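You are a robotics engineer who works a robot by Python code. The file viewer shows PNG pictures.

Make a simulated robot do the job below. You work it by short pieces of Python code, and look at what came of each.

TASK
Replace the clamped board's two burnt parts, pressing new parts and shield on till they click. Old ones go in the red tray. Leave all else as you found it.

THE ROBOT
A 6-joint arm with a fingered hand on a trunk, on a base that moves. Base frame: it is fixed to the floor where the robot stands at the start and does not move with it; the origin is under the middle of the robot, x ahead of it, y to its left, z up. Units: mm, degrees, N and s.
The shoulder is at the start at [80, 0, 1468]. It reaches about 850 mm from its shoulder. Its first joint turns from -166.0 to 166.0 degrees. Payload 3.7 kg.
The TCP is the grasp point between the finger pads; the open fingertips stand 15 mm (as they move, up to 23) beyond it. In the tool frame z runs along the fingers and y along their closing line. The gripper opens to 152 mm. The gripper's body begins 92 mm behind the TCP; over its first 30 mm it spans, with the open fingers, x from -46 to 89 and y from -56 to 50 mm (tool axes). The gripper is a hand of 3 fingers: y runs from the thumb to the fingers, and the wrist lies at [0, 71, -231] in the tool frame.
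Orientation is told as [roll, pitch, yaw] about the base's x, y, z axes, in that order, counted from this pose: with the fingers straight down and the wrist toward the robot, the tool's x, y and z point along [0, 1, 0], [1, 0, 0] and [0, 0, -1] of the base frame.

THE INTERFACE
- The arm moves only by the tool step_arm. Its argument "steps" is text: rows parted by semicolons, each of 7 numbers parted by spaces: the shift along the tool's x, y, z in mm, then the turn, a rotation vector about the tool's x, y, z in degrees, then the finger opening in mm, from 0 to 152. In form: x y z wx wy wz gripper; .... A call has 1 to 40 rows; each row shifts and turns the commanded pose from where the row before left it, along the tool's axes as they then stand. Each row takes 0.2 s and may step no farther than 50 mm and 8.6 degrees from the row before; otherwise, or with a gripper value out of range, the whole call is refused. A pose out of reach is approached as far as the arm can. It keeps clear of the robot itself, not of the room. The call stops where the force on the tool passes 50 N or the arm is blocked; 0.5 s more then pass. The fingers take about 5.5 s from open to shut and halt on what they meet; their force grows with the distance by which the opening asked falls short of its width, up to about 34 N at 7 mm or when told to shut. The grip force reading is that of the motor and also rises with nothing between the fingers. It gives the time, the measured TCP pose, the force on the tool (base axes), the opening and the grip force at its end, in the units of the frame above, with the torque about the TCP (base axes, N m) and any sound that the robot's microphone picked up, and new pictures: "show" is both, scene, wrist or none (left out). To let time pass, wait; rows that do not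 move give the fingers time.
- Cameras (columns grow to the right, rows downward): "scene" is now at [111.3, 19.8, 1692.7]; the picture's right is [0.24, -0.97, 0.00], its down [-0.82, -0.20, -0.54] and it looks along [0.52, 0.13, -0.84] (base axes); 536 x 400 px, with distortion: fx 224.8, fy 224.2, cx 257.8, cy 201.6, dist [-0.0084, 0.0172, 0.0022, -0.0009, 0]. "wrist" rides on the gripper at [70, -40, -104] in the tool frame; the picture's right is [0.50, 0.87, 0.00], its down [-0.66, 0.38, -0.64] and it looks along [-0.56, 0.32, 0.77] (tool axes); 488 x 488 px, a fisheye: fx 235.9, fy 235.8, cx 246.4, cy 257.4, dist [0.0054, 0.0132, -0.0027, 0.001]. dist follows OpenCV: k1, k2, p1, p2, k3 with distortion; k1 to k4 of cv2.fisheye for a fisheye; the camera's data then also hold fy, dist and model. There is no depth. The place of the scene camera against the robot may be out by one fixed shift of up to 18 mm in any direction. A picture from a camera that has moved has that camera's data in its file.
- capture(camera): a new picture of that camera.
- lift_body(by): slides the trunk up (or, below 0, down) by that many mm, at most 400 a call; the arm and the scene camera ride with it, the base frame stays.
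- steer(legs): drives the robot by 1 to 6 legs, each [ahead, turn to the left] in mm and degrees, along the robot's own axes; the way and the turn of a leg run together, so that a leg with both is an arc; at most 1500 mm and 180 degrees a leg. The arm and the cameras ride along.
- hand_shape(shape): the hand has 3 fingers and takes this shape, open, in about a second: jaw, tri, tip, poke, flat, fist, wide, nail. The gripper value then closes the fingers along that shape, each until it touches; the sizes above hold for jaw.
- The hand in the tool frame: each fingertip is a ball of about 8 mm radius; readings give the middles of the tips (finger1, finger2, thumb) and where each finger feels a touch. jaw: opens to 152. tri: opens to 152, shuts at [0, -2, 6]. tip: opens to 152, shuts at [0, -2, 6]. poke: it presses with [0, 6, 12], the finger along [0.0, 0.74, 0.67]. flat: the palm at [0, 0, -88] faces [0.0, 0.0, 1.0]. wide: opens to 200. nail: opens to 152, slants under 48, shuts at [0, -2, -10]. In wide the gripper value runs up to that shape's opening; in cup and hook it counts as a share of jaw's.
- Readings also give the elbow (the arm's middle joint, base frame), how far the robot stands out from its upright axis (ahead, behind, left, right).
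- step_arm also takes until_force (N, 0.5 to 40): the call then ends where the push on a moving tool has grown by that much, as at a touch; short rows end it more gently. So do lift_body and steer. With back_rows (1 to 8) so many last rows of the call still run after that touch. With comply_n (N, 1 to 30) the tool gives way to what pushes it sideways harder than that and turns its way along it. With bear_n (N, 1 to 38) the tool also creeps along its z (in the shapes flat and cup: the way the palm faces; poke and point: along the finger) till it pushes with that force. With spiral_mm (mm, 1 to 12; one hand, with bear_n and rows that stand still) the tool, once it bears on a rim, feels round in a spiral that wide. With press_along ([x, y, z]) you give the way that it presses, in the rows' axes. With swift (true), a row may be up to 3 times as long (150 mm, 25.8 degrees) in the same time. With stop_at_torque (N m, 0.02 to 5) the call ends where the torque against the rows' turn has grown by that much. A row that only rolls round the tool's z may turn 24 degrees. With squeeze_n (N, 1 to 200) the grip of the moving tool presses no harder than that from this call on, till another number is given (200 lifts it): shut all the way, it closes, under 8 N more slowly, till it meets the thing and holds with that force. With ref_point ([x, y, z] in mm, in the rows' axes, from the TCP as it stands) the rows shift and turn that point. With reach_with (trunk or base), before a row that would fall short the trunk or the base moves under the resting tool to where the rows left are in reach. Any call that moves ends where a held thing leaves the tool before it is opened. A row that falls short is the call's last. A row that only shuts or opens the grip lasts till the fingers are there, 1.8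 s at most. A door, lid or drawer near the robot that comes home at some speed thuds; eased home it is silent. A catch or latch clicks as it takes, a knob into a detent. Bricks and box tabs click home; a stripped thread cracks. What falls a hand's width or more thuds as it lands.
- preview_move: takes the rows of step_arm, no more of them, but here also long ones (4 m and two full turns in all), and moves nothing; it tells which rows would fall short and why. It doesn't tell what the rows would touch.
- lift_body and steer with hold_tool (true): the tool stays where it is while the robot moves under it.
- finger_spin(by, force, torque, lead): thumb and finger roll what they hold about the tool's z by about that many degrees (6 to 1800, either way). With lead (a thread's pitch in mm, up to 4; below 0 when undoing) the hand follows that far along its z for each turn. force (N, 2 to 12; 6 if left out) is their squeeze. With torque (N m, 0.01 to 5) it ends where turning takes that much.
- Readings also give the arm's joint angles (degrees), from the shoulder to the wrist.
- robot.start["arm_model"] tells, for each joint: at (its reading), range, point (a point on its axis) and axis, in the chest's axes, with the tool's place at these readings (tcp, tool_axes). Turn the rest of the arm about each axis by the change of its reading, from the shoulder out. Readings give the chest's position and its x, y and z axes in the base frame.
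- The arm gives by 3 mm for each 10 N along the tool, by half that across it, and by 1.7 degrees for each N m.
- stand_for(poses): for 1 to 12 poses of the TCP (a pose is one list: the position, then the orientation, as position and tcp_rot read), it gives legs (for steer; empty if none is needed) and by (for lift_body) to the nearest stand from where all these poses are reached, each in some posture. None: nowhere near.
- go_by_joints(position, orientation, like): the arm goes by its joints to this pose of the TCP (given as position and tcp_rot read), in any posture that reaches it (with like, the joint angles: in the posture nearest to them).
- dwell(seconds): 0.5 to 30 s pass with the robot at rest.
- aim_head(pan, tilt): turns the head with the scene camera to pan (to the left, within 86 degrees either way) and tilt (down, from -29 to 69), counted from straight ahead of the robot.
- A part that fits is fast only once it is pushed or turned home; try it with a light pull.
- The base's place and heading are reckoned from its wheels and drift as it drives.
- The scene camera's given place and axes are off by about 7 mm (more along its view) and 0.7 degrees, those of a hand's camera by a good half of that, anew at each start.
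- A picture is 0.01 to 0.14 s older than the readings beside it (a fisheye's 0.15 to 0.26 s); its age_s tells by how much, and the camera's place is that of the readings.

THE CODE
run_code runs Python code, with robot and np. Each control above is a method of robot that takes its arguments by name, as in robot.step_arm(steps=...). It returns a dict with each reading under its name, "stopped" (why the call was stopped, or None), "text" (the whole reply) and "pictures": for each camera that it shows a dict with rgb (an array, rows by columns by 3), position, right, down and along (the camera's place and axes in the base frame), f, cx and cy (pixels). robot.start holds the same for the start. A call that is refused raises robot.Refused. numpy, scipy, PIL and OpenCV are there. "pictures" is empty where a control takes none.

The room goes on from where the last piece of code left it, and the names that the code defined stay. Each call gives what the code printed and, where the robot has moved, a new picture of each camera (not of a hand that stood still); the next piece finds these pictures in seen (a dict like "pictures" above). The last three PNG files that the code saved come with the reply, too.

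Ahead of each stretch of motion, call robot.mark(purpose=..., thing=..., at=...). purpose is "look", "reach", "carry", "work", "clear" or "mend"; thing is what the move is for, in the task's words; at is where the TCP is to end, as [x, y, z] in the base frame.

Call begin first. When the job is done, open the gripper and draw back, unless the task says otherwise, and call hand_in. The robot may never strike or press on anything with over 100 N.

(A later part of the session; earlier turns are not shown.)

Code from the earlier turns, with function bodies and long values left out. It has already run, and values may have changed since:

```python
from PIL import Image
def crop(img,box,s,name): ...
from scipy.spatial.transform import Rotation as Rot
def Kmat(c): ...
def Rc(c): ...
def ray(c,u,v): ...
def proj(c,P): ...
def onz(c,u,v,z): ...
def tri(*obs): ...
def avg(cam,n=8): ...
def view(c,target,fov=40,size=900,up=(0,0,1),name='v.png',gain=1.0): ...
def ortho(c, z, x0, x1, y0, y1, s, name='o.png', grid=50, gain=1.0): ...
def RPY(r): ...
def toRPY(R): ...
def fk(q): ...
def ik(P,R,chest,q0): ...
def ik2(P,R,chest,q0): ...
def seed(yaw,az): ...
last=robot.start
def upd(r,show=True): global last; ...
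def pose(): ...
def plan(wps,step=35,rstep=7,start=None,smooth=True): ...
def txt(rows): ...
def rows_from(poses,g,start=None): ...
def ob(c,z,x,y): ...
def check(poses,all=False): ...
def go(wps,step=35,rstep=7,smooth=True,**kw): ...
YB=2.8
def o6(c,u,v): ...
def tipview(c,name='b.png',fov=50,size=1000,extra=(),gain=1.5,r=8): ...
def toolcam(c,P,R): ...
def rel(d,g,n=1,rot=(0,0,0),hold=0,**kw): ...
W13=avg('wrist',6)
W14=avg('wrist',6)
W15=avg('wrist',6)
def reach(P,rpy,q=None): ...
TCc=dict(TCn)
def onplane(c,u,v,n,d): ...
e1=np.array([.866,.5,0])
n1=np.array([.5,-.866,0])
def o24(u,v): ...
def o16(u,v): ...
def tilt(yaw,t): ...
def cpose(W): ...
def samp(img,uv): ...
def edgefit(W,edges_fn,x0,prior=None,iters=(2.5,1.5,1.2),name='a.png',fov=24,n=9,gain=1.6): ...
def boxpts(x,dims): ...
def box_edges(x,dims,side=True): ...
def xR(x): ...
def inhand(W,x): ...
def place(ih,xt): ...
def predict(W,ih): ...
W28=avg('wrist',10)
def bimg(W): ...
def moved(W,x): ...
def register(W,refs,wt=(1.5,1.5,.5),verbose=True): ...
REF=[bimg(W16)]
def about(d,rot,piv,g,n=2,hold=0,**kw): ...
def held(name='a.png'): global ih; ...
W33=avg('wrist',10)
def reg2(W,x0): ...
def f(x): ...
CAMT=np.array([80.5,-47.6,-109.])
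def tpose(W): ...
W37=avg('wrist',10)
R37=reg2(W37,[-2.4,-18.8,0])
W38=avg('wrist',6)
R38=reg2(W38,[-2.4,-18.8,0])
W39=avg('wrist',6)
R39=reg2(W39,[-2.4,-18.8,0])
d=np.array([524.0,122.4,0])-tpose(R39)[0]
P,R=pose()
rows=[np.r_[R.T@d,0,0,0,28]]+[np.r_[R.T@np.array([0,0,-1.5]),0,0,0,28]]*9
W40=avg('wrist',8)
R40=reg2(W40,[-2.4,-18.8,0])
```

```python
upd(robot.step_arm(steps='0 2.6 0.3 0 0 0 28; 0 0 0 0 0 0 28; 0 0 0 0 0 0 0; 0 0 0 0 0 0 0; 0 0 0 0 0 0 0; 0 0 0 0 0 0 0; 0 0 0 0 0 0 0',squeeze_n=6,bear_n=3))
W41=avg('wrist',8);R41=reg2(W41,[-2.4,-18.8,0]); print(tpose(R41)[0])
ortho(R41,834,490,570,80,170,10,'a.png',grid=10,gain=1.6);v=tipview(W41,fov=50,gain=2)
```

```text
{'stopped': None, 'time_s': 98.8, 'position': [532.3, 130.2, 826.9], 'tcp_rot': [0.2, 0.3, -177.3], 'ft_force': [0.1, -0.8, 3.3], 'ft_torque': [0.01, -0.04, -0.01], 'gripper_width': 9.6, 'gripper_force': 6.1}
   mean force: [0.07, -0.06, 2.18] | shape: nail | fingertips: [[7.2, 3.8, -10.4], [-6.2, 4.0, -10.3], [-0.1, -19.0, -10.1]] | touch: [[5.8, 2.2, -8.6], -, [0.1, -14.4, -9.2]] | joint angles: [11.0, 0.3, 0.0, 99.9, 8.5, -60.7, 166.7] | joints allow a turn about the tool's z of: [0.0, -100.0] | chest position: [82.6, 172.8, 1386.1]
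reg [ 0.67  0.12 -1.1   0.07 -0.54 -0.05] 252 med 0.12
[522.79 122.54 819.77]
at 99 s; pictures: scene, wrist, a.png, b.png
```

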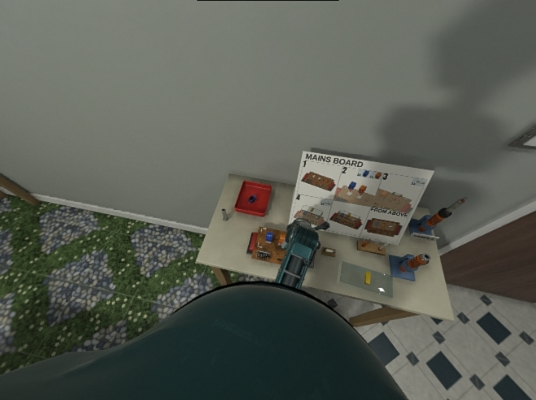

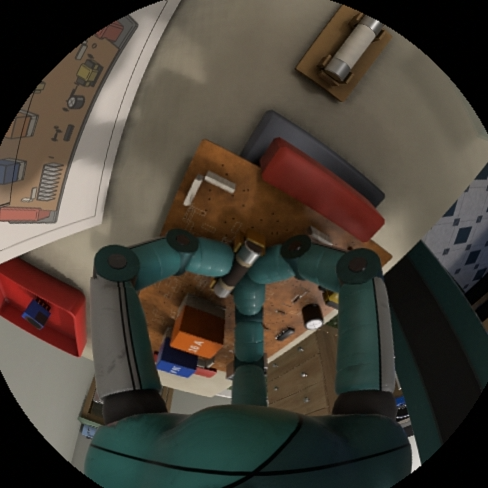

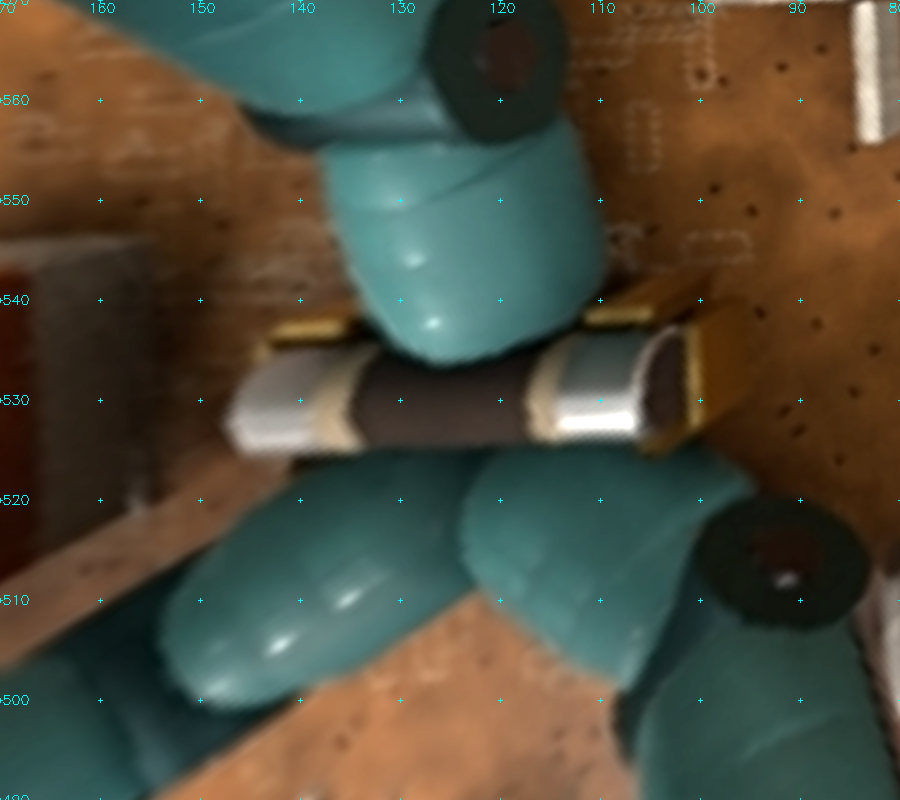

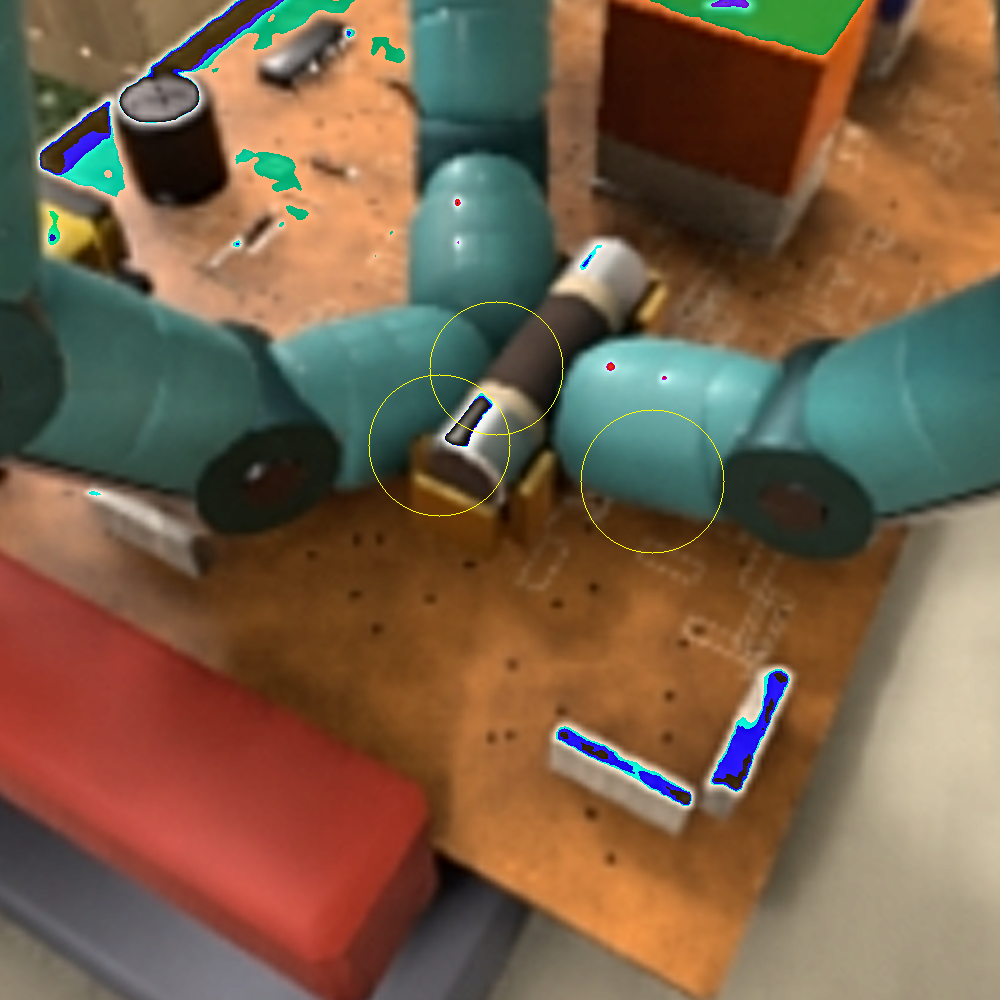

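```python
upd(robot.step_arm(steps='0 -1.0 0 0 0 0 0; 0 -0.8 0 0 0 0 0; 0 0 0 0 0 0 0; 0 0 0 0 0 0 0; 0 0 0 0 0 0 0; 0 0 0 0 0 0 0',squeeze_n=16,bear_n=3))
W42=avg('wrist',8);R42=reg2(W42,[-2.4,-18.8,0]); print(tpose(R42)[0])
ortho(R42,834,490,570,80,170,10,'a.png',grid=10,gain=1.6);v=tipview(W42,fov=50,gain=1.7)
```

```text
{'stopped': None, 'time_s': 100.2, 'position': [531.7, 131.0, 826.8], 'tcp_rot': [0.2, 0.3, -177.4], 'ft_force': [-1.9, -0.6, 3.7], 'ft_torque': [-0.01, -0.02, -0.05], 'gripper_width': 8.2, 'gripper_force': 15.9}
   mean force: [-1.71, -0.61, 3.43] | shape: nail | fingertips: [[5.4, 4.0, -10.7], [-5.9, 3.4, -11.2], [0.3, -18.0, -10.3]] | touch: [[4.3, 1.0, -8.0], [-2.0, 2.7, -8.3], [0.7, -13.0, -9.6]] | joint angles: [10.9, 0.4, 0.0, 99.6, 8.4, -60.6, 166.8] | joints allow a turn about the tool's z of: [0.0, -100.0] | chest position: [82.3, 172.7, 1386.2]
reg [-1.04  0.4  -0.48  0.14 -0.54 -0.05] 245 med 0.1
[523.34 122.72 819.58]
at 100 s; pictures: scene, wrist, a.png, b.png
```

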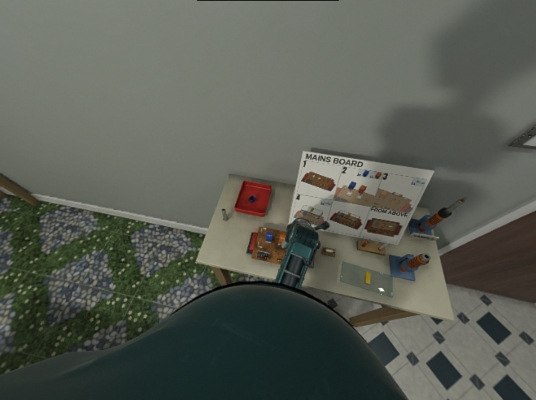

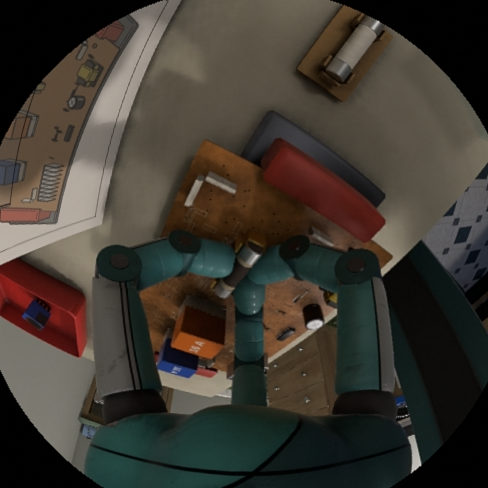

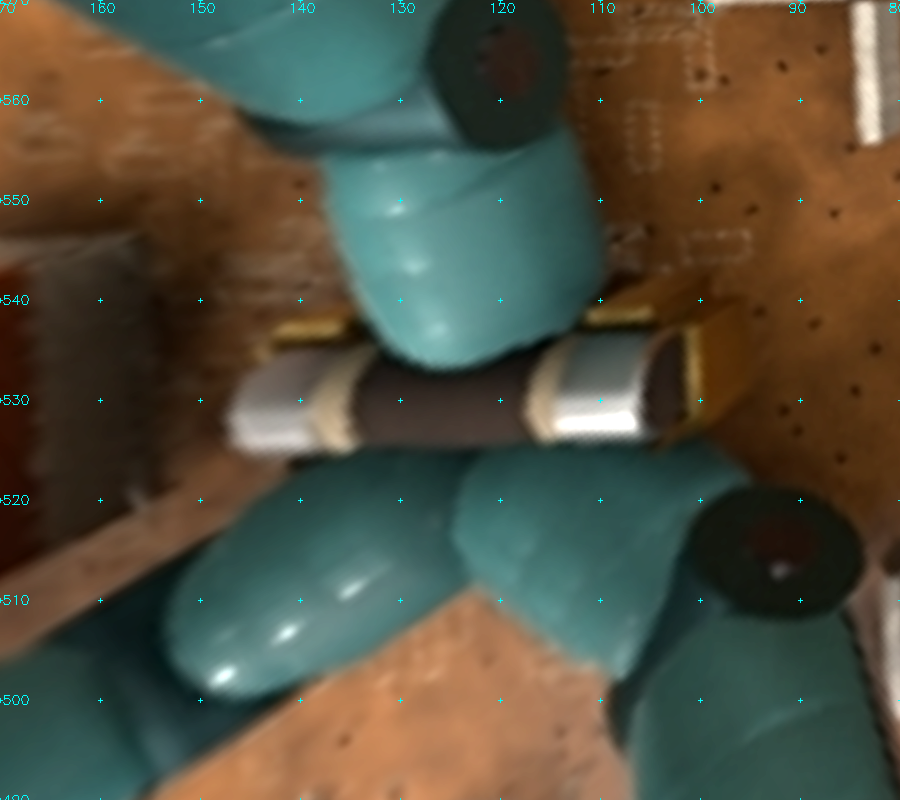

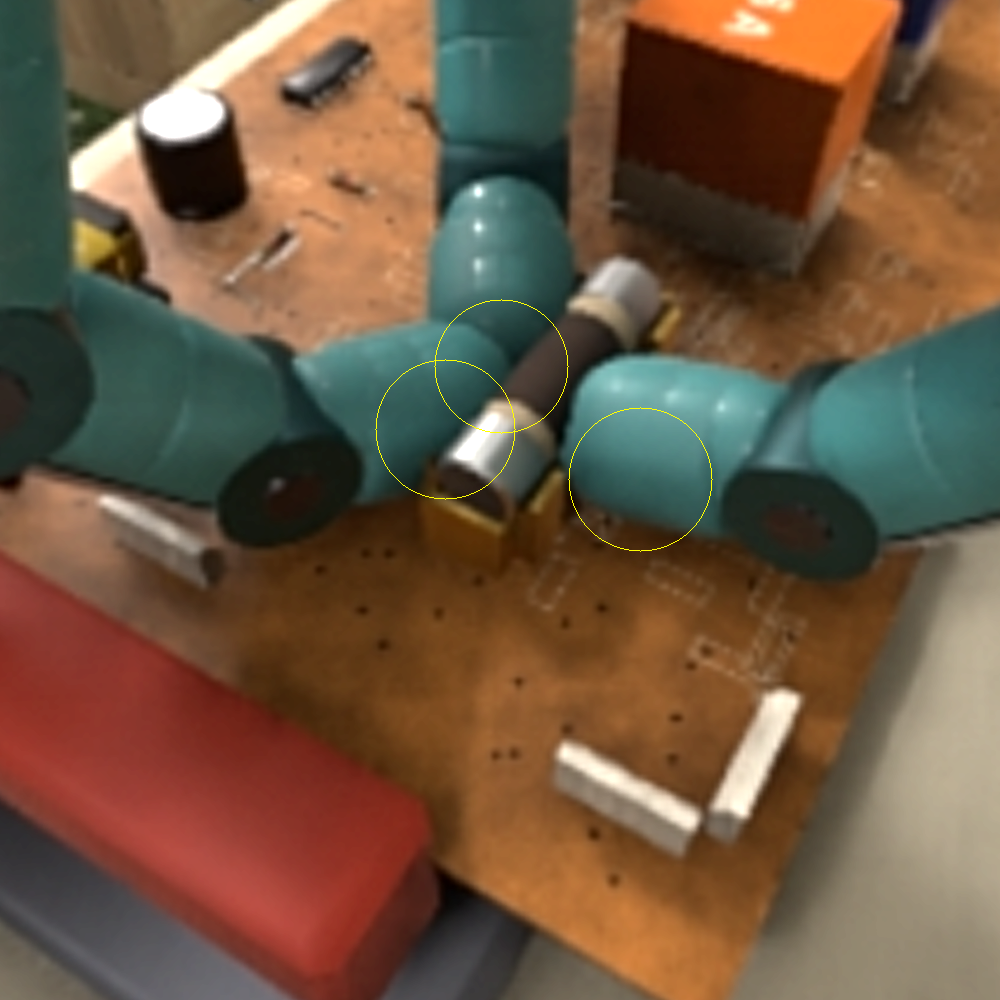

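```python
FU_grasp=dict(last)
robot.mark(purpose='work',thing='burnt fuse',at=[532.5,131,838])
P,R=pose()
rows=[[0]*7]+[np.r_[R.T@np.array([0,0,1.8]),0,0,0,0]]*6+[[0]*7]*2
upd(robot.step_arm(steps=txt(rows),squeeze_n=22))
W43=avg('wrist',8);R43=reg2(W43,[-2.4,-18.8,0]); print(tpose(R43)[0])
ortho(R43,834,490,570,80,170,10,'a.png',grid=10,gain=1.6);v=tipview(W43,fov=50,gain=1.7)
```

```text
{'stopped': None, 'time_s': 102.0, 'position': [534.9, 130.1, 835.7], 'tcp_rot': [0.1, 0.2, -177.3], 'ft_force': [0.0, -0.5, -0.4], 'ft_torque': [0.01, -0.02, 0.02], 'gripper_width': 4.8, 'gripper_force': 22.2}
   mean force: [-0.01, -0.04, -0.12] | shape: nail | fingertips: [[6.4, 4.1, -10.0], [-5.0, 2.8, -10.1], [-0.5, -14.9, -11.2]] | touch: [[2.1, 3.0, -6.4], [-1.8, 2.6, -7.9], [0.3, -10.2, -10.8]] | joint angles: [11.0, 0.7, 0.0, 101.7, 8.4, -63.0, 167.0] | joints allow a turn about the tool's z of: [0.0, -100.0] | chest position: [83.0, 172.8, 1385.5] | heard: pop
reg [-0.15 -1.27  0.45 -0.03 -0.67  0.04] 279 med 0.1
[524.67 121.9  831.14]
at 102 s; pictures: scene, wrist, a.png, b.png
```

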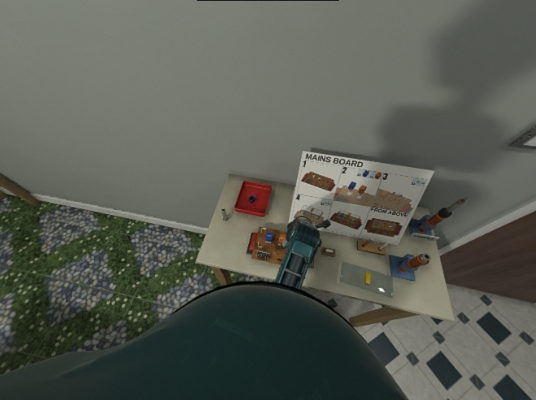

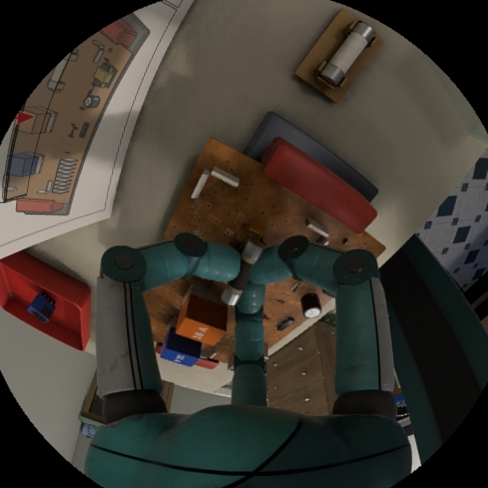

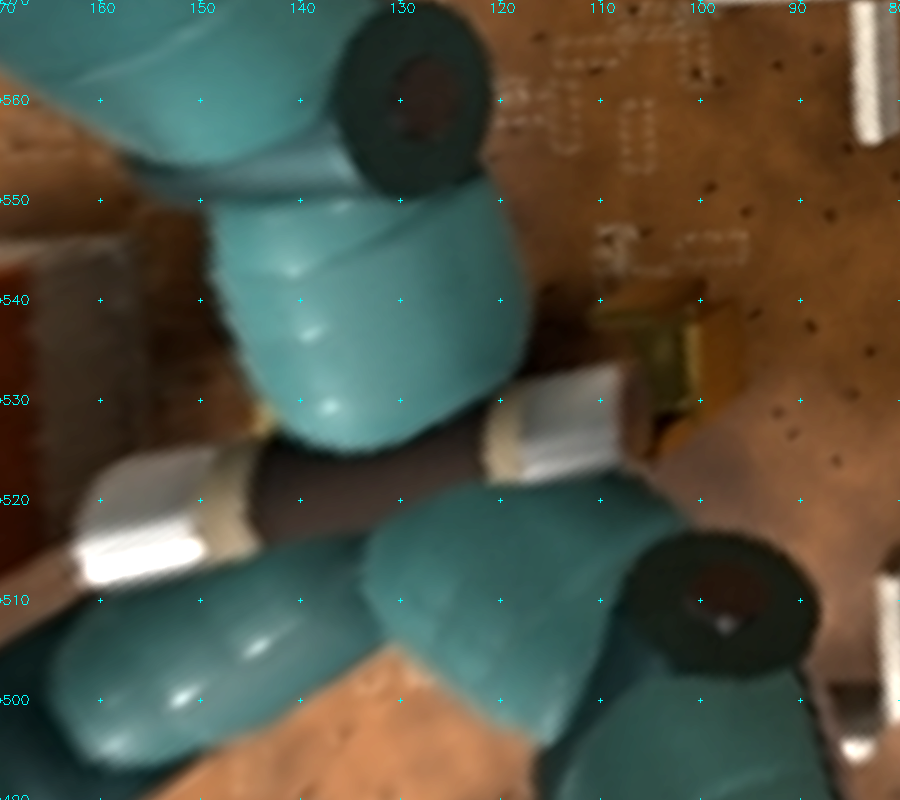

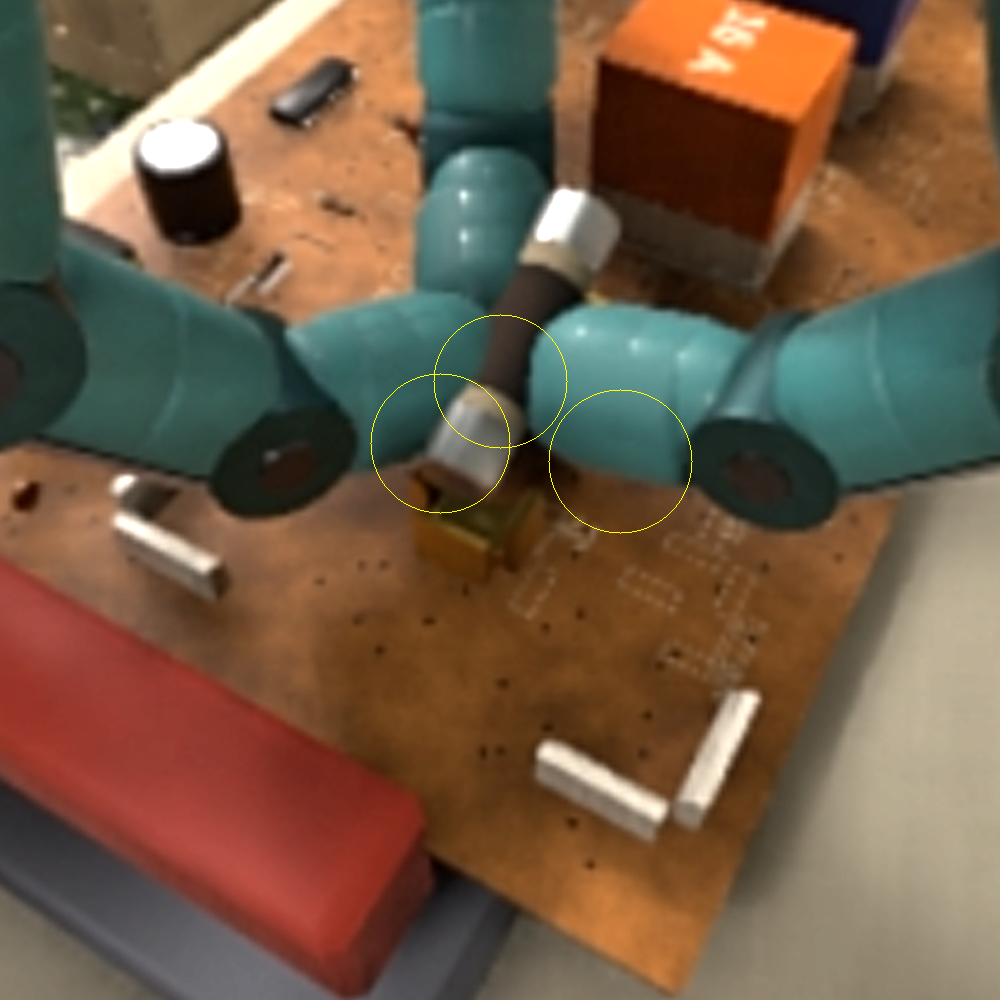

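```python
robot.mark(purpose='carry',thing='burnt fuse',at=[688,308,831])
go([([536,130,868],[0,0,-175],0),([590,190,880],[0,0,-160],0),([680,298,866],[0,0,-152],0),([688,308,850],[0,0,-152],0)],step=18,rstep=5,squeeze_n=15)
W44=avg('wrist',8)
def truecam(W):
    P,R=cpose(W); d=dict(W); d['position']=P+R@CAMT; return d
ortho(truecam(W44),834,620,810,240,420,5,'a.png',grid=20,gain=1.6);v=tipview(W44,fov=70,gain=1.7)
```

```text
{'stopped': None, 'time_s': 105.9, 'position': [686.4, 309.5, 850.3], 'tcp_rot': [0.2, -0.3, -152.0], 'ft_force': [-0.9, -0.4, 0.6], 'ft_torque': [0.04, 0.0, 0.04], 'gripper_width': 5.0, 'gripper_force': 15.2}
   shape: nail | fingertips: [[6.5, 3.0, -8.8], [-6.1, 2.3, -9.0], [0.5, -16.9, -10.4]] | touch: [[2.4, 1.2, -7.0], [-2.1, 1.1, -7.5], [-0.3, -11.8, -11.5]] | joint angles: [-10.6, 31.8, 0.0, 58.5, 12.2, -52.2, 160.4] | joints allow a turn about the tool's z of: [0.0, -60.0] | chest position: [82.8, 173.2, 1385.5]
at 106 s; pictures: scene, wrist, a.png, b.png
```

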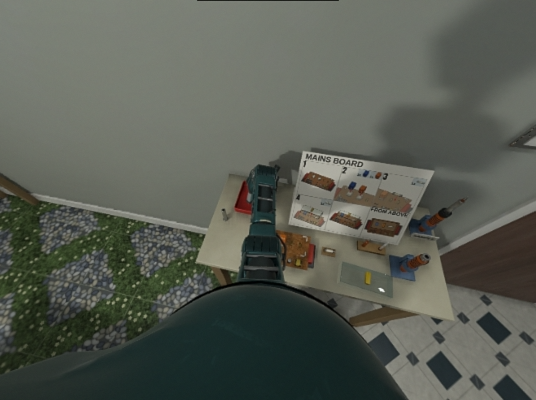

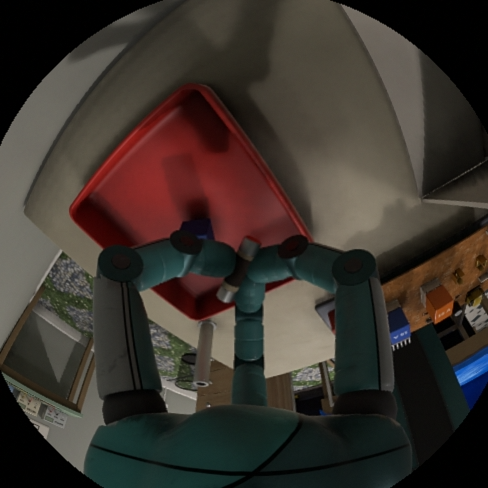

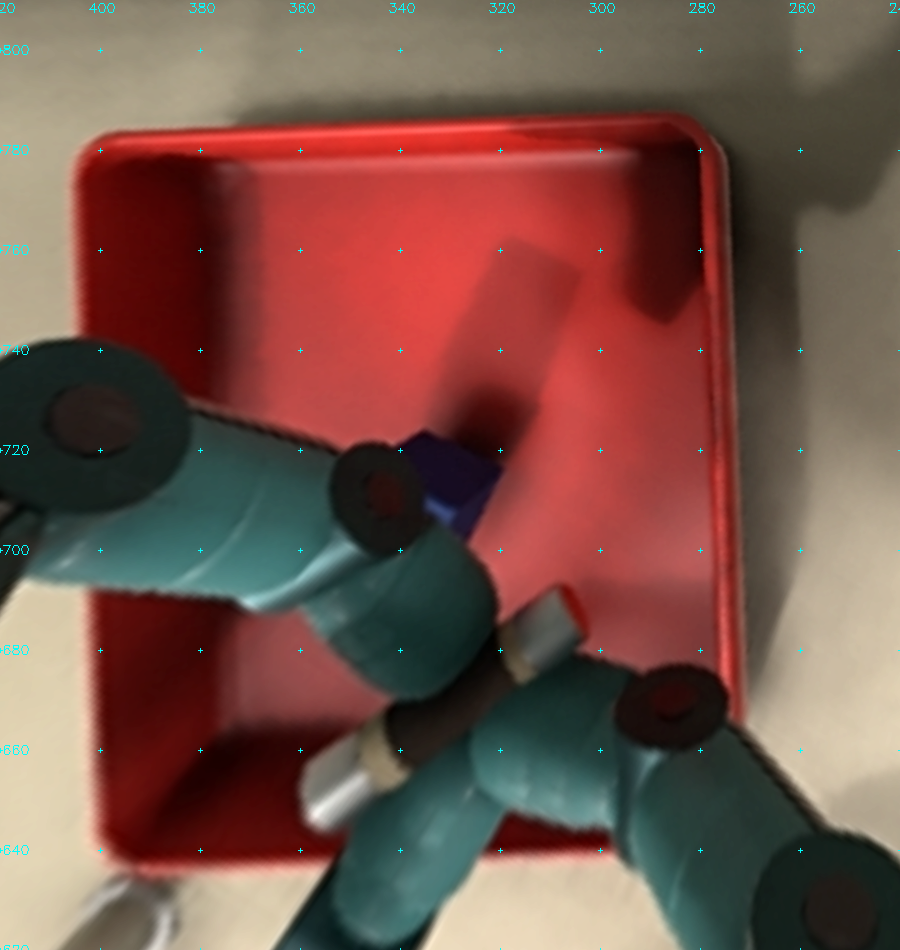

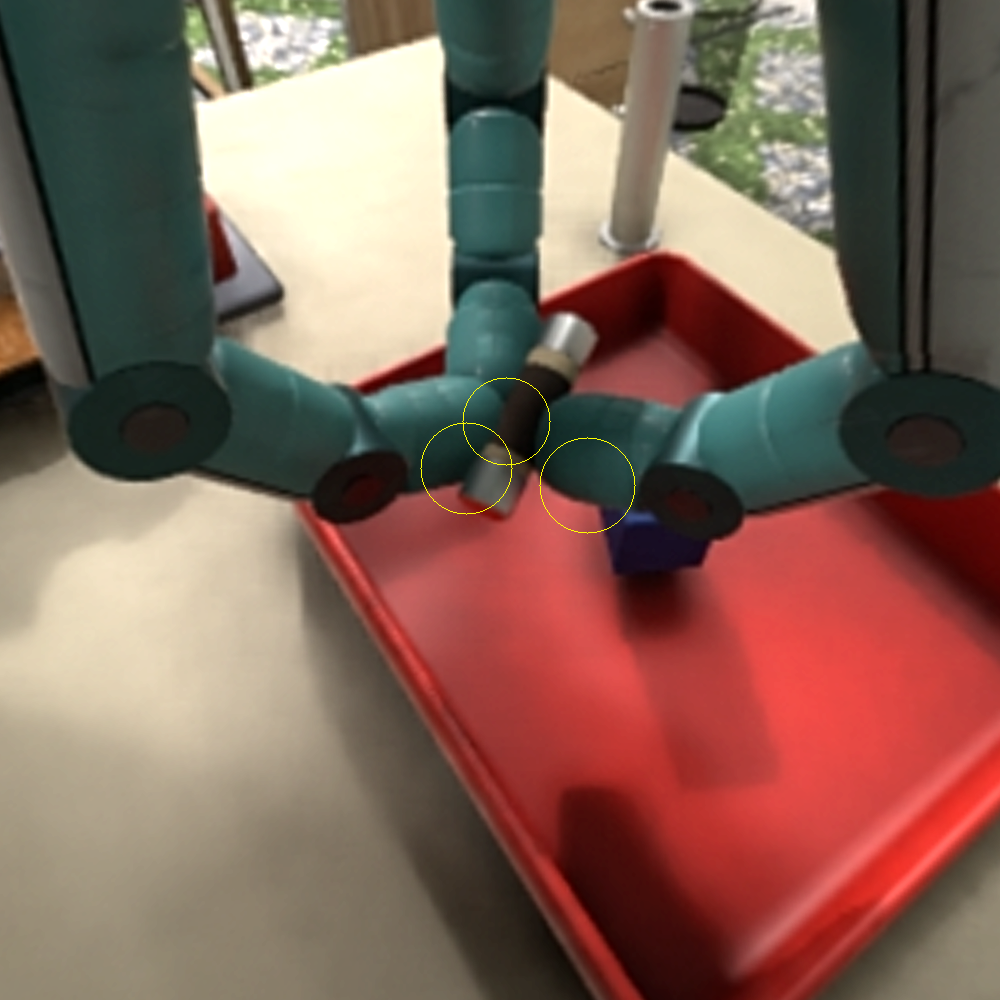

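```python
rel([0,-3,-17],0,n=4,until_force=1.5)
robot.mark(purpose='clear',thing='burnt fuse',at=[686,306,870])
upd(robot.step_arm(steps='0 0 0 0 0 0 28'))
W45=avg('wrist',8)
ortho(truecam(W45),810,620,810,240,420,5,'a.png',grid=20,gain=1.8);
```

```text
{'stopped': None, 'time_s': 107.2, 'position': [687.0, 307.6, 833.4], 'tcp_rot': [0.2, -0.2, -152.0], 'ft_force': [-0.1, 0.1, -1.0], 'ft_torque': [0.02, -0.03, 0.02], 'gripper_width': 5.2, 'gripper_force': 15.3}
   shape: nail | fingertips: [[6.5, 3.0, -8.8], [-5.9, 2.7, -9.8], [0.5, -16.9, -10.4]] | touch: [[2.3, 1.7, -6.7], [-2.4, 1.2, -7.8], [0.2, -11.0, -11.2]] | joint angles: [-10.2, 32.4, 0.0, 53.5, 13.4, -48.0, 158.6] | joints allow a turn about the tool's z of: [0.0, -50.0] | chest position: [82.9, 173.1, 1385.4]
{'stopped': None, 'time_s': 108.7, 'position': [686.6, 307.7, 833.4], 'tcp_rot': [0.2, -0.2, -152.0], 'ft_force': [-0.8, -0.2, 0.7], 'ft_torque': [0.0, -0.02, 0.0], 'gripper_width': 29.3, 'gripper_force': 0.0}
   mean force: [-0.08, 0.05, -0.05] | shape: nail | fingertips: [[18.7, 10.8, -10.0], [-19.7, 11.0, -10.7], [0.4, -23.2, -9.6]] | joint angles: [-10.2, 32.4, 0.0, 53.6, 13.4, -48.0, 158.6] | joints allow a turn about the tool's z of: [0.0, -50.0] | chest position: [82.7, 173.1, 1385.4]
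at 109 s; pictures: scene, wrist, a.png
```

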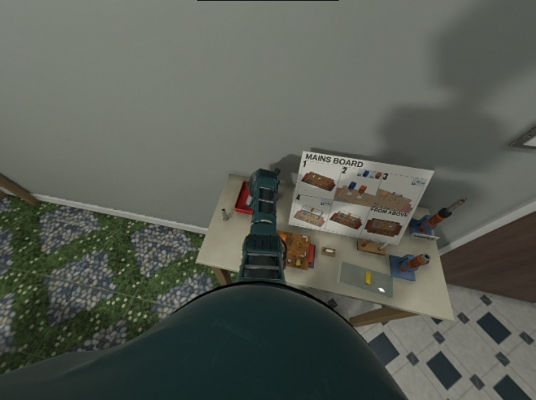

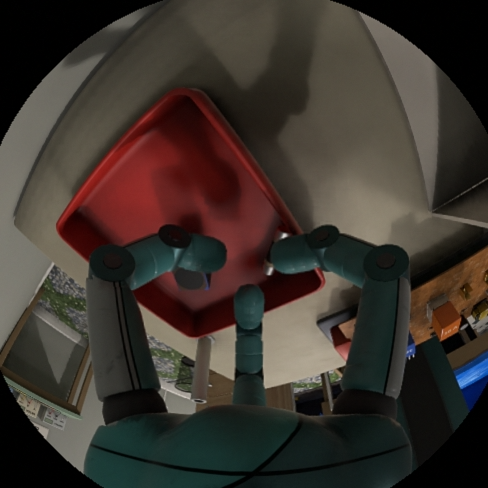

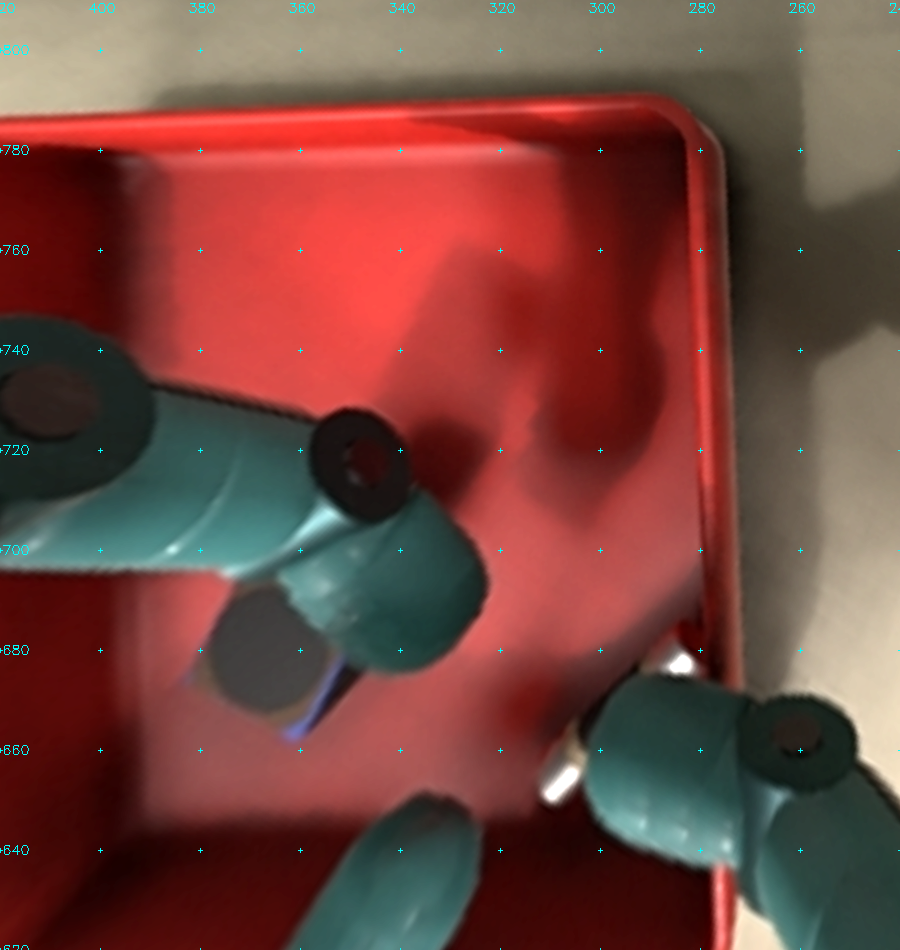

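```python
Ws=[truecam(W) for W in (W33,W38,W43,W13,W14,W28)]
ims=[ortho(W,818,525,585,-30,45,6.6,None,grid=10,gain=1.5) for W in Ws]
Image.fromarray(np.vstack([np.hstack(ims[:3]),np.hstack(ims[3:])])).save('a.png'); print([W['position'] for W in Ws])
ortho(truecam(W15),841,420,560,-220,0,6,'b.png',grid=10,gain=1.5);
```

```text
[array([583.2 ,  51.53, 970.69]), array([583.82,  53.35, 990.91]), array([584.85,  53.66, 945.53]), array([562.08, -82.63, 977.7 ]), array([561.96, -82.93, 964.63]), array([599.42, 238.54, 992.6 ])]
at 109 s; pictures: a.png, b.png
```

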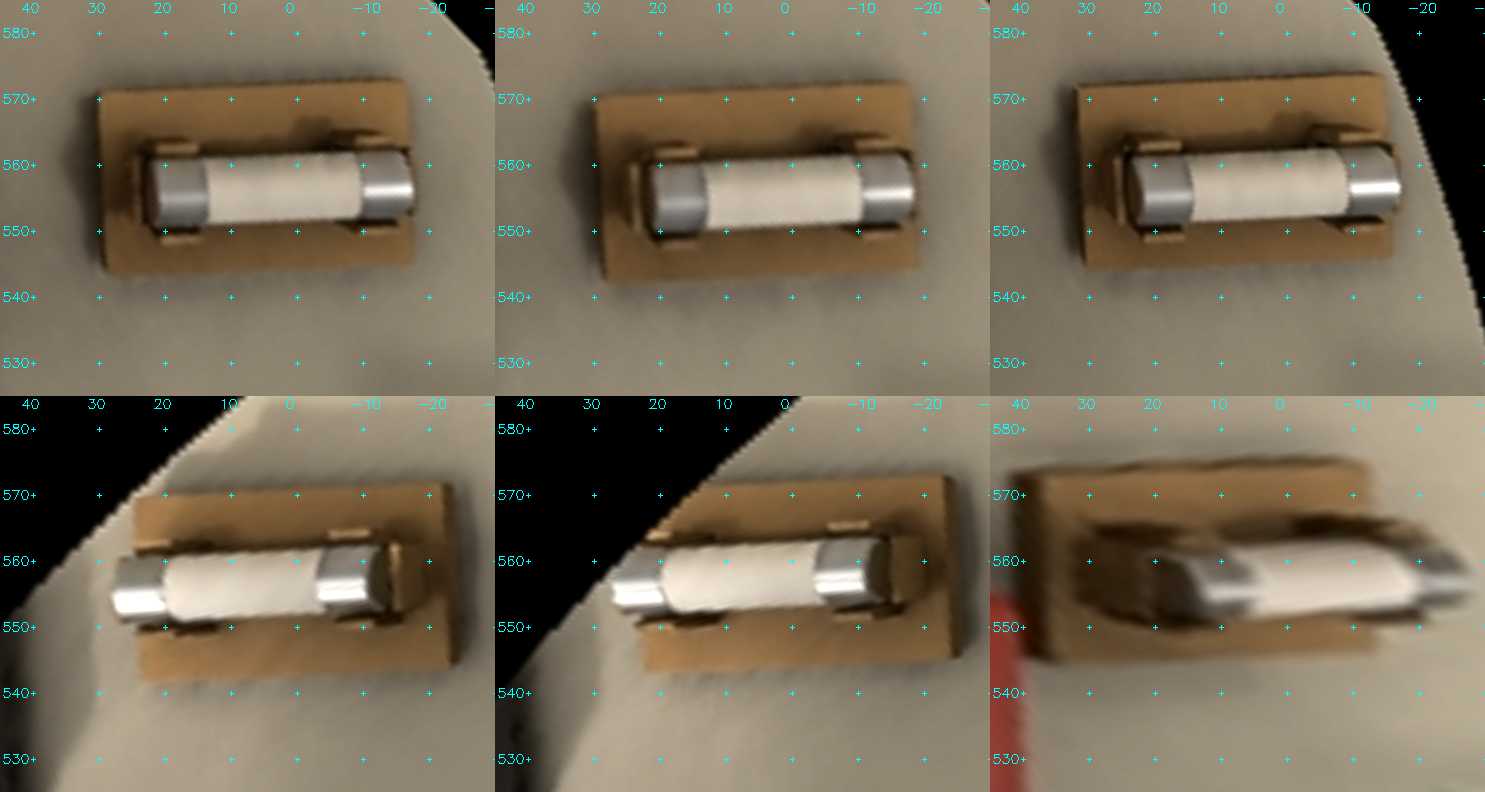

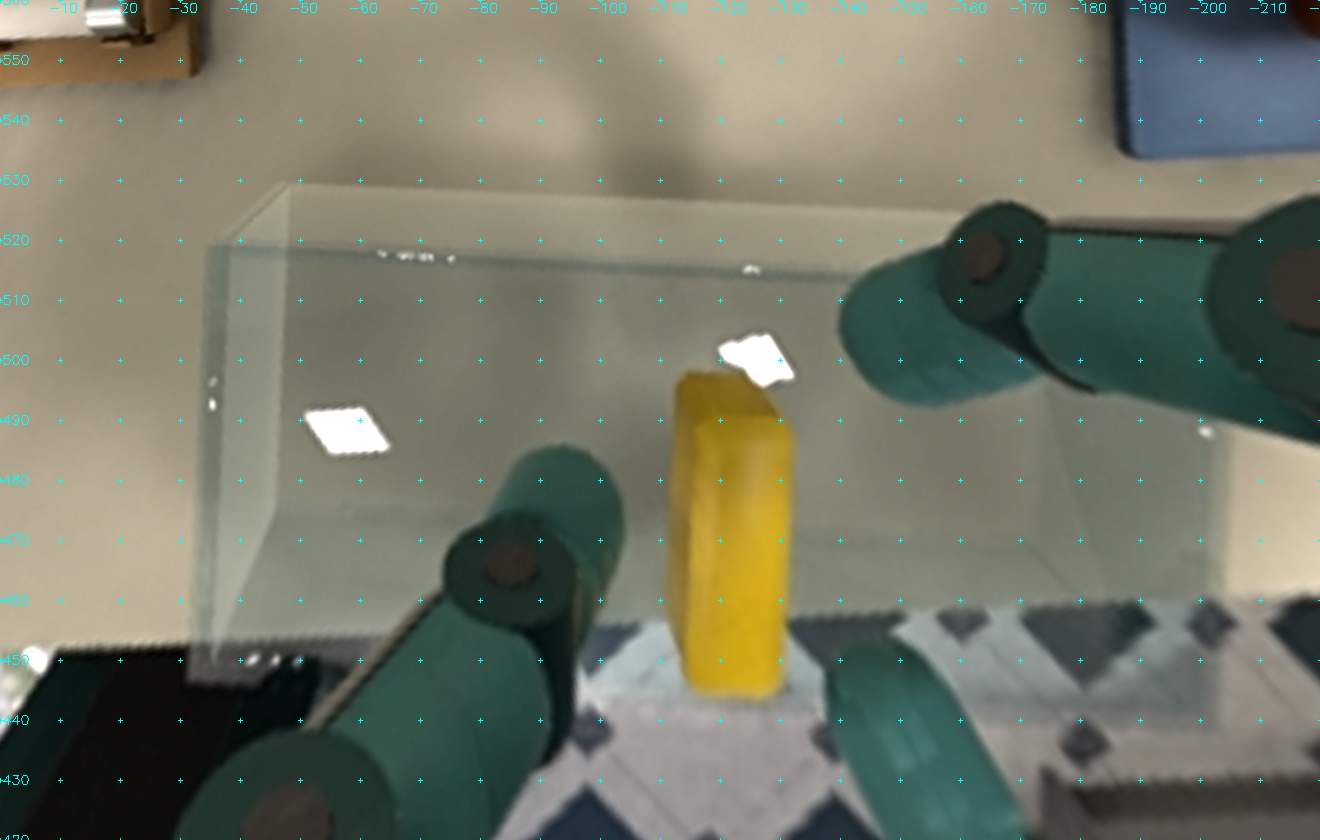

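```python
TCc['position']=CAMT.copy()
for name,th,f1 in (('jaw30',[(196,243),(135,265)],[(312,231),(357,264)]),('nail28',[(173,235),(112,261)],[(323,236),(385,262)]),('nail shut',[(189,245),(124,263)],[(293,246),(356,266)])):
    a=[onplane(TCc,*p,[1,0,0],10.5) for p in th]; b=[onplane(TCc,*p,n1,10.5) for p in f1]
    print(name,'thumb r,z',np.array([(-p[1],p[2]) for p in a]).round(1).tolist(),'f1',np.array([(p@e1,p[2]) for p in b]).round(1).tolist())
for cz in (1386,1410,1425,1440,1455):
    print(cz); dz=cz-1385.4
    for P in ([565,5,810],[565,5,830],[565,40,852],[549,132,850],[549,132,827]): reach([P[0],P[1],round(P[2]-dz)],[0,0,2.8])
```

```text
jaw30 thumb r,z [[35.5, -19.1], [56.7, -47.0]] f1 [[42.3, -13.5], [54.6, -45.2]]
nail28 thumb r,z [[47.3, -20.5], [65.4, -49.7]] f1 [[46.3, -20.6], [64.9, -50.0]]
nail shut thumb r,z [[38.5, -22.6], [60.9, -48.2]] f1 [[30.9, -18.5], [53.9, -46.0]]
1386
     [565, 5, 809] [0, 0, 2.8] [  21.   50.   14.  -14. -100.  -20.] 1
     [565, 5, 829] [0, 0, 2.8] [  21.   43.   33.  -15. -113.  -24.] 0
     [565, 40, 851] [0, 0, 2.8] [  18.   46.   28.  -13. -115.  -20.] 17
     [549, 132, 849] [0, 0, 2.8] [   7.   48.   20.   -5. -115.   -8.] 36
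     [549, 132, 826] [0, 0, 2.8] [   7.   42.   29.   -6. -115.   -8.] 25
1410
     [565, 5, 785] [0, 0, 2.8] [ 21.  47.  14. -14. -96. -19.] 11
     [565, 5, 805] [0, 0, 2.8] [  21.   49.   14.  -14. -100.  -20.] 3
     [565, 40, 827] [0, 0, 2.8] [  18.   41.   36.  -13. -115.  -20.] 4
     [549, 132, 825] [0, 0, 2.8] [   7.   42.   29.   -6. -115.   -8.] 24
     [549, 132, 802] [0, 0, 2.8] [   7.   36.   38.   -6. -115.   -8.] 11
1425
     [565, 5, 770] [0, 0, 2.8] [ 21.  46.  14. -14. -94. -19.] 17
     [565, 5, 790] [0, 0, 2.8] [ 21.  48.  14. -14. -97. -19.] 9
     [565, 40, 812] [0, 0, 2.8] [  18.   41.   32.  -13. -111.  -19.] 0
     [549, 132, 810] [0, 0, 2.8] [   7.   38.   35.   -6. -115.   -8.] 16
     [549, 132, 787] [0, 0, 2.8] [   7.   33.   43.   -6. -115.   -8.] 0
1440
     [565, 5, 755] [0, 0, 2.8] [ 22.  45.  14. -14. -91. -18.] 23
     [565, 5, 775] [0, 0, 2.8] [ 21.  47.  14. -14. -94. -19.] 15
     [565, 40, 797] [0, 0, 2.8] [  18.   48.   14.  -12. -100.  -16.] 0
     [549, 132, 795] [0, 0, 2.8] [   7.   34.   40.   -6. -115.   -8.] 6
     [549, 132, 772] [0, 0, 2.8] [   7.   35.   34.   -5. -109.   -8.] 0
1455
     [565, 5, 740] [0, 0, 2.8] [ 22.  43.  14. -14. -89. -18.] 30
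     [565, 5, 760] [0, 0, 2.8] [ 21.  45.  14. -14. -92. -19.] 21
     [565, 40, 782] [0, 0, 2.8] [ 18.  47.  14. -12. -97. -16.] 6
     [549, 132, 780] [0, 0, 2.8] [   7.   34.   39.   -5. -112.   -8.] 0
     [549, 132, 757] [0, 0, 2.8] [  7.  43.  14.  -5. -96.  -7.] 0
at 109 s; pictures: none, as the robot has not moved
```

```python
def finger_pts(r):
    t=(r-6.5)/(23-6.5); K=np.array([[9,-11],[31,-19.5],[54,-46.5]])*(1-t)+np.array([[26,-11],[47,-20.5],[65,-50]])*t
    s=np.linspace(0,2,21); return np.stack([np.interp(s,[0,1,2],K[:,0]),np.interp(s,[0,1,2],K[:,1]),np.interp(s,[0,1,2],[9,11,12.5])],1)
def dbox(Q,c,h,yaw):
    q=np.abs((Q-c)@Rot.from_euler('z',yaw,degrees=True).as_matrix())-h; return np.linalg.norm(np.maximum(q,0),axis=1)+np.minimum(q.max(1),0)
BOX={'shield':([479,-118.5,822],[36.5,86,19.5],-2.5),'jaw':([527,71,825],[35,9,17],2.8),'base':([557,4.5,807],[15,25,4],2.8),'table':([557,0,793],[200,200,10],0)}
SP=np.array([557,4.5,821.])
def gpose(dl,tau,c,dy=0):
    R=Rot.from_euler('z',YB,degrees=True).as_matrix()@Rot.from_euler('y',tau,degrees=True).as_matrix()@RPY([0,0,-180+dl])
    return SP+[0,dy,0]-R@[0,-c,-11],R
def clear(dl,tau,c,rf,rt,dy=0):
    P,R=gpose(dl,tau,c,dy); out={}
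    for nm,b in BOX.items():
        out[nm]=round(min((dbox(P+(F[:,:1]*e+F[:,1:2]*[0,0,1])@R.T,np.array(b[0]),np.array(b[1]),b[2])-F[:,2]).min() for e,F in ((np.array([.866,.5,0]),finger_pts(rf)),(np.array([-.866,.5,0]),finger_pts(rf)),(np.array([0,-1.,0]),finger_pts(rt)))).item(),1)
    return out
for tau in (0,8,14):
    for dl in (0,5,10):
        print(tau,dl,'open24',clear(dl,tau,5,20.5,20.5),'mid',clear(dl,tau,8.5,14,19),'shut',clear(dl,tau,8,6.5,17))
```

```text
0 0 open24 {'shield': -2.6, 'jaw': 0.1, 'base': 1.1, 'table': 9.0} mid {'shield': -4.1, 'jaw': 3.2, 'base': 1.0, 'table': 9.0} shut {'shield': -1.6, 'jaw': 6.0, 'base': 1.0, 'table': 9.0}
0 5 open24 {'shield': 1.6, 'jaw': 2.8, 'base': 1.0, 'table': 9.0} mid {'shield': -0.2, 'jaw': 5.8, 'base': 1.0, 'table': 9.0} shut {'shield': 1.8, 'jaw': 8.5, 'base': 1.0, 'table': 9.0}
0 10 open24 {'shield': 6.1, 'jaw': 5.8, 'base': 1.0, 'table': 9.0} mid {'shield': 4.0, 'jaw': 8.9, 'base': 1.0, 'table': 9.0} shut {'shield': 5.6, 'jaw': 11.3, 'base': 1.0, 'table': 9.0}
8 0 open24 {'shield': 1.6, 'jaw': 2.3, 'base': -0.9, 'table': 6.4} mid {'shield': 0.3, 'jaw': 5.7, 'base': -0.9, 'table': 7.1} shut {'shield': 3.0, 'jaw': 8.7, 'base': -0.6, 'table': 7.4}
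8 5 open24 {'shield': 5.6, 'jaw': 5.2, 'base': -0.9, 'table': 6.4} mid {'shield': 3.9, 'jaw': 8.7, 'base': -0.9, 'table': 7.1} shut {'shield': 6.1, 'jaw': 11.4, 'base': -0.6, 'table': 7.4}
8 10 open24 {'shield': 9.8, 'jaw': 8.4, 'base': -1.0, 'table': 6.5} mid {'shield': 7.7, 'jaw': 11.9, 'base': -0.8, 'table': 7.2} shut {'shield': 9.5, 'jaw': 14.4, 'base': -0.6, 'table': 7.4}
14 0 open24 {'shield': 4.2, 'jaw': 3.8, 'base': -2.8, 'table': 4.5} mid {'shield': 3.1, 'jaw': 7.4, 'base': -2.2, 'table': 5.8} shut {'shield': 6.3, 'jaw': 10.4, 'base': -1.9, 'table': 6.1}
14 5 open24 {'shield': 8.0, 'jaw': 6.8, 'base': -2.8, 'table': 4.6} mid {'shield': 6.4, 'jaw': 10.5, 'base': -2.2, 'table': 5.8} shut {'shield': 8.9, 'jaw': 13.2, 'base': -1.8, 'table': 6.2}
14 10 open24 {'shield': 11.8, 'jaw': 10.1, 'base': -2.8, 'table': 4.6} mid {'shield': 10.0, 'jaw': 13.8, 'base': -2.2, 'table': 5.8} shut {'shield': 12.0, 'jaw': 16.3, 'base': -1.8, 'table': 6.2}
at 109 s; pictures: none, as the robot has not moved
```

```python
print(clear(7,10,8.5,23.5,23.5),clear(4,10,8.5,17,19),clear(2,10,8.5,12,18),clear(0,10,8,6.5,17))
Pg,Rg=gpose(7,10,8.5); rg=toRPY(Rg); print(Pg,rg)
P,R=pose()
robot.mark(purpose='reach',thing='new fuse',at=Pg.round(1).tolist())
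go([(P+[-3,-3,36],toRPY(R),29),([570,170,886],[0,-3,-163],29),(Pg+[0,22,62],rg,29),(Pg+[0,0,40],rg,29),(Pg+[0,0,26],rg,29)],step=28,rstep=6)
W46=avg('wrist',8);T46=truecam(W46); print(cpose(W46)[0],T46['position'])
ortho(T46,822,490,600,-60,90,9,'a.png',grid=10,gain=1.4);
```

```text
{'shield': 4.0, 'jaw': 6.2, 'base': -1.6, 'table': 5.9} {'shield': 3.2, 'jaw': 7.4, 'base': -1.3, 'table': 6.7} {'shield': 3.2, 'jaw': 8.3, 'base': -1.1, 'table': 6.9} {'shield': 4.2, 'jaw': 9.4, 'base': -1.1, 'table': 6.9}
[546.84   2.97 811.63] [  -1.23   -9.92 -170.09]
{'stopped': None, 'time_s': 112.5, 'position': [547.5, 0.3, 836.1], 'tcp_rot': [-1.4, -9.7, -170.1], 'ft_force': [0.2, -0.8, 0.2], 'ft_torque': [0.03, -0.01, 0.02], 'gripper_width': 29.2, 'gripper_force': 0.0}
   shape: nail | fingertips: [[18.7, 10.8, -10.0], [-19.7, 11.0, -10.7], [-0.3, -22.4, -9.8]] | joint angles: [29.5, 17.5, 0.0, 81.1, 19.5, -75.2, 141.9] | joints allow a turn about the tool's z of: [20.0, -100.0] | chest position: [82.8, 173.1, 1385.5]
[548.55   0.6  835.86] [626.9  -70.23 933.18]
at 112 s; pictures: scene, wrist, a.png
```

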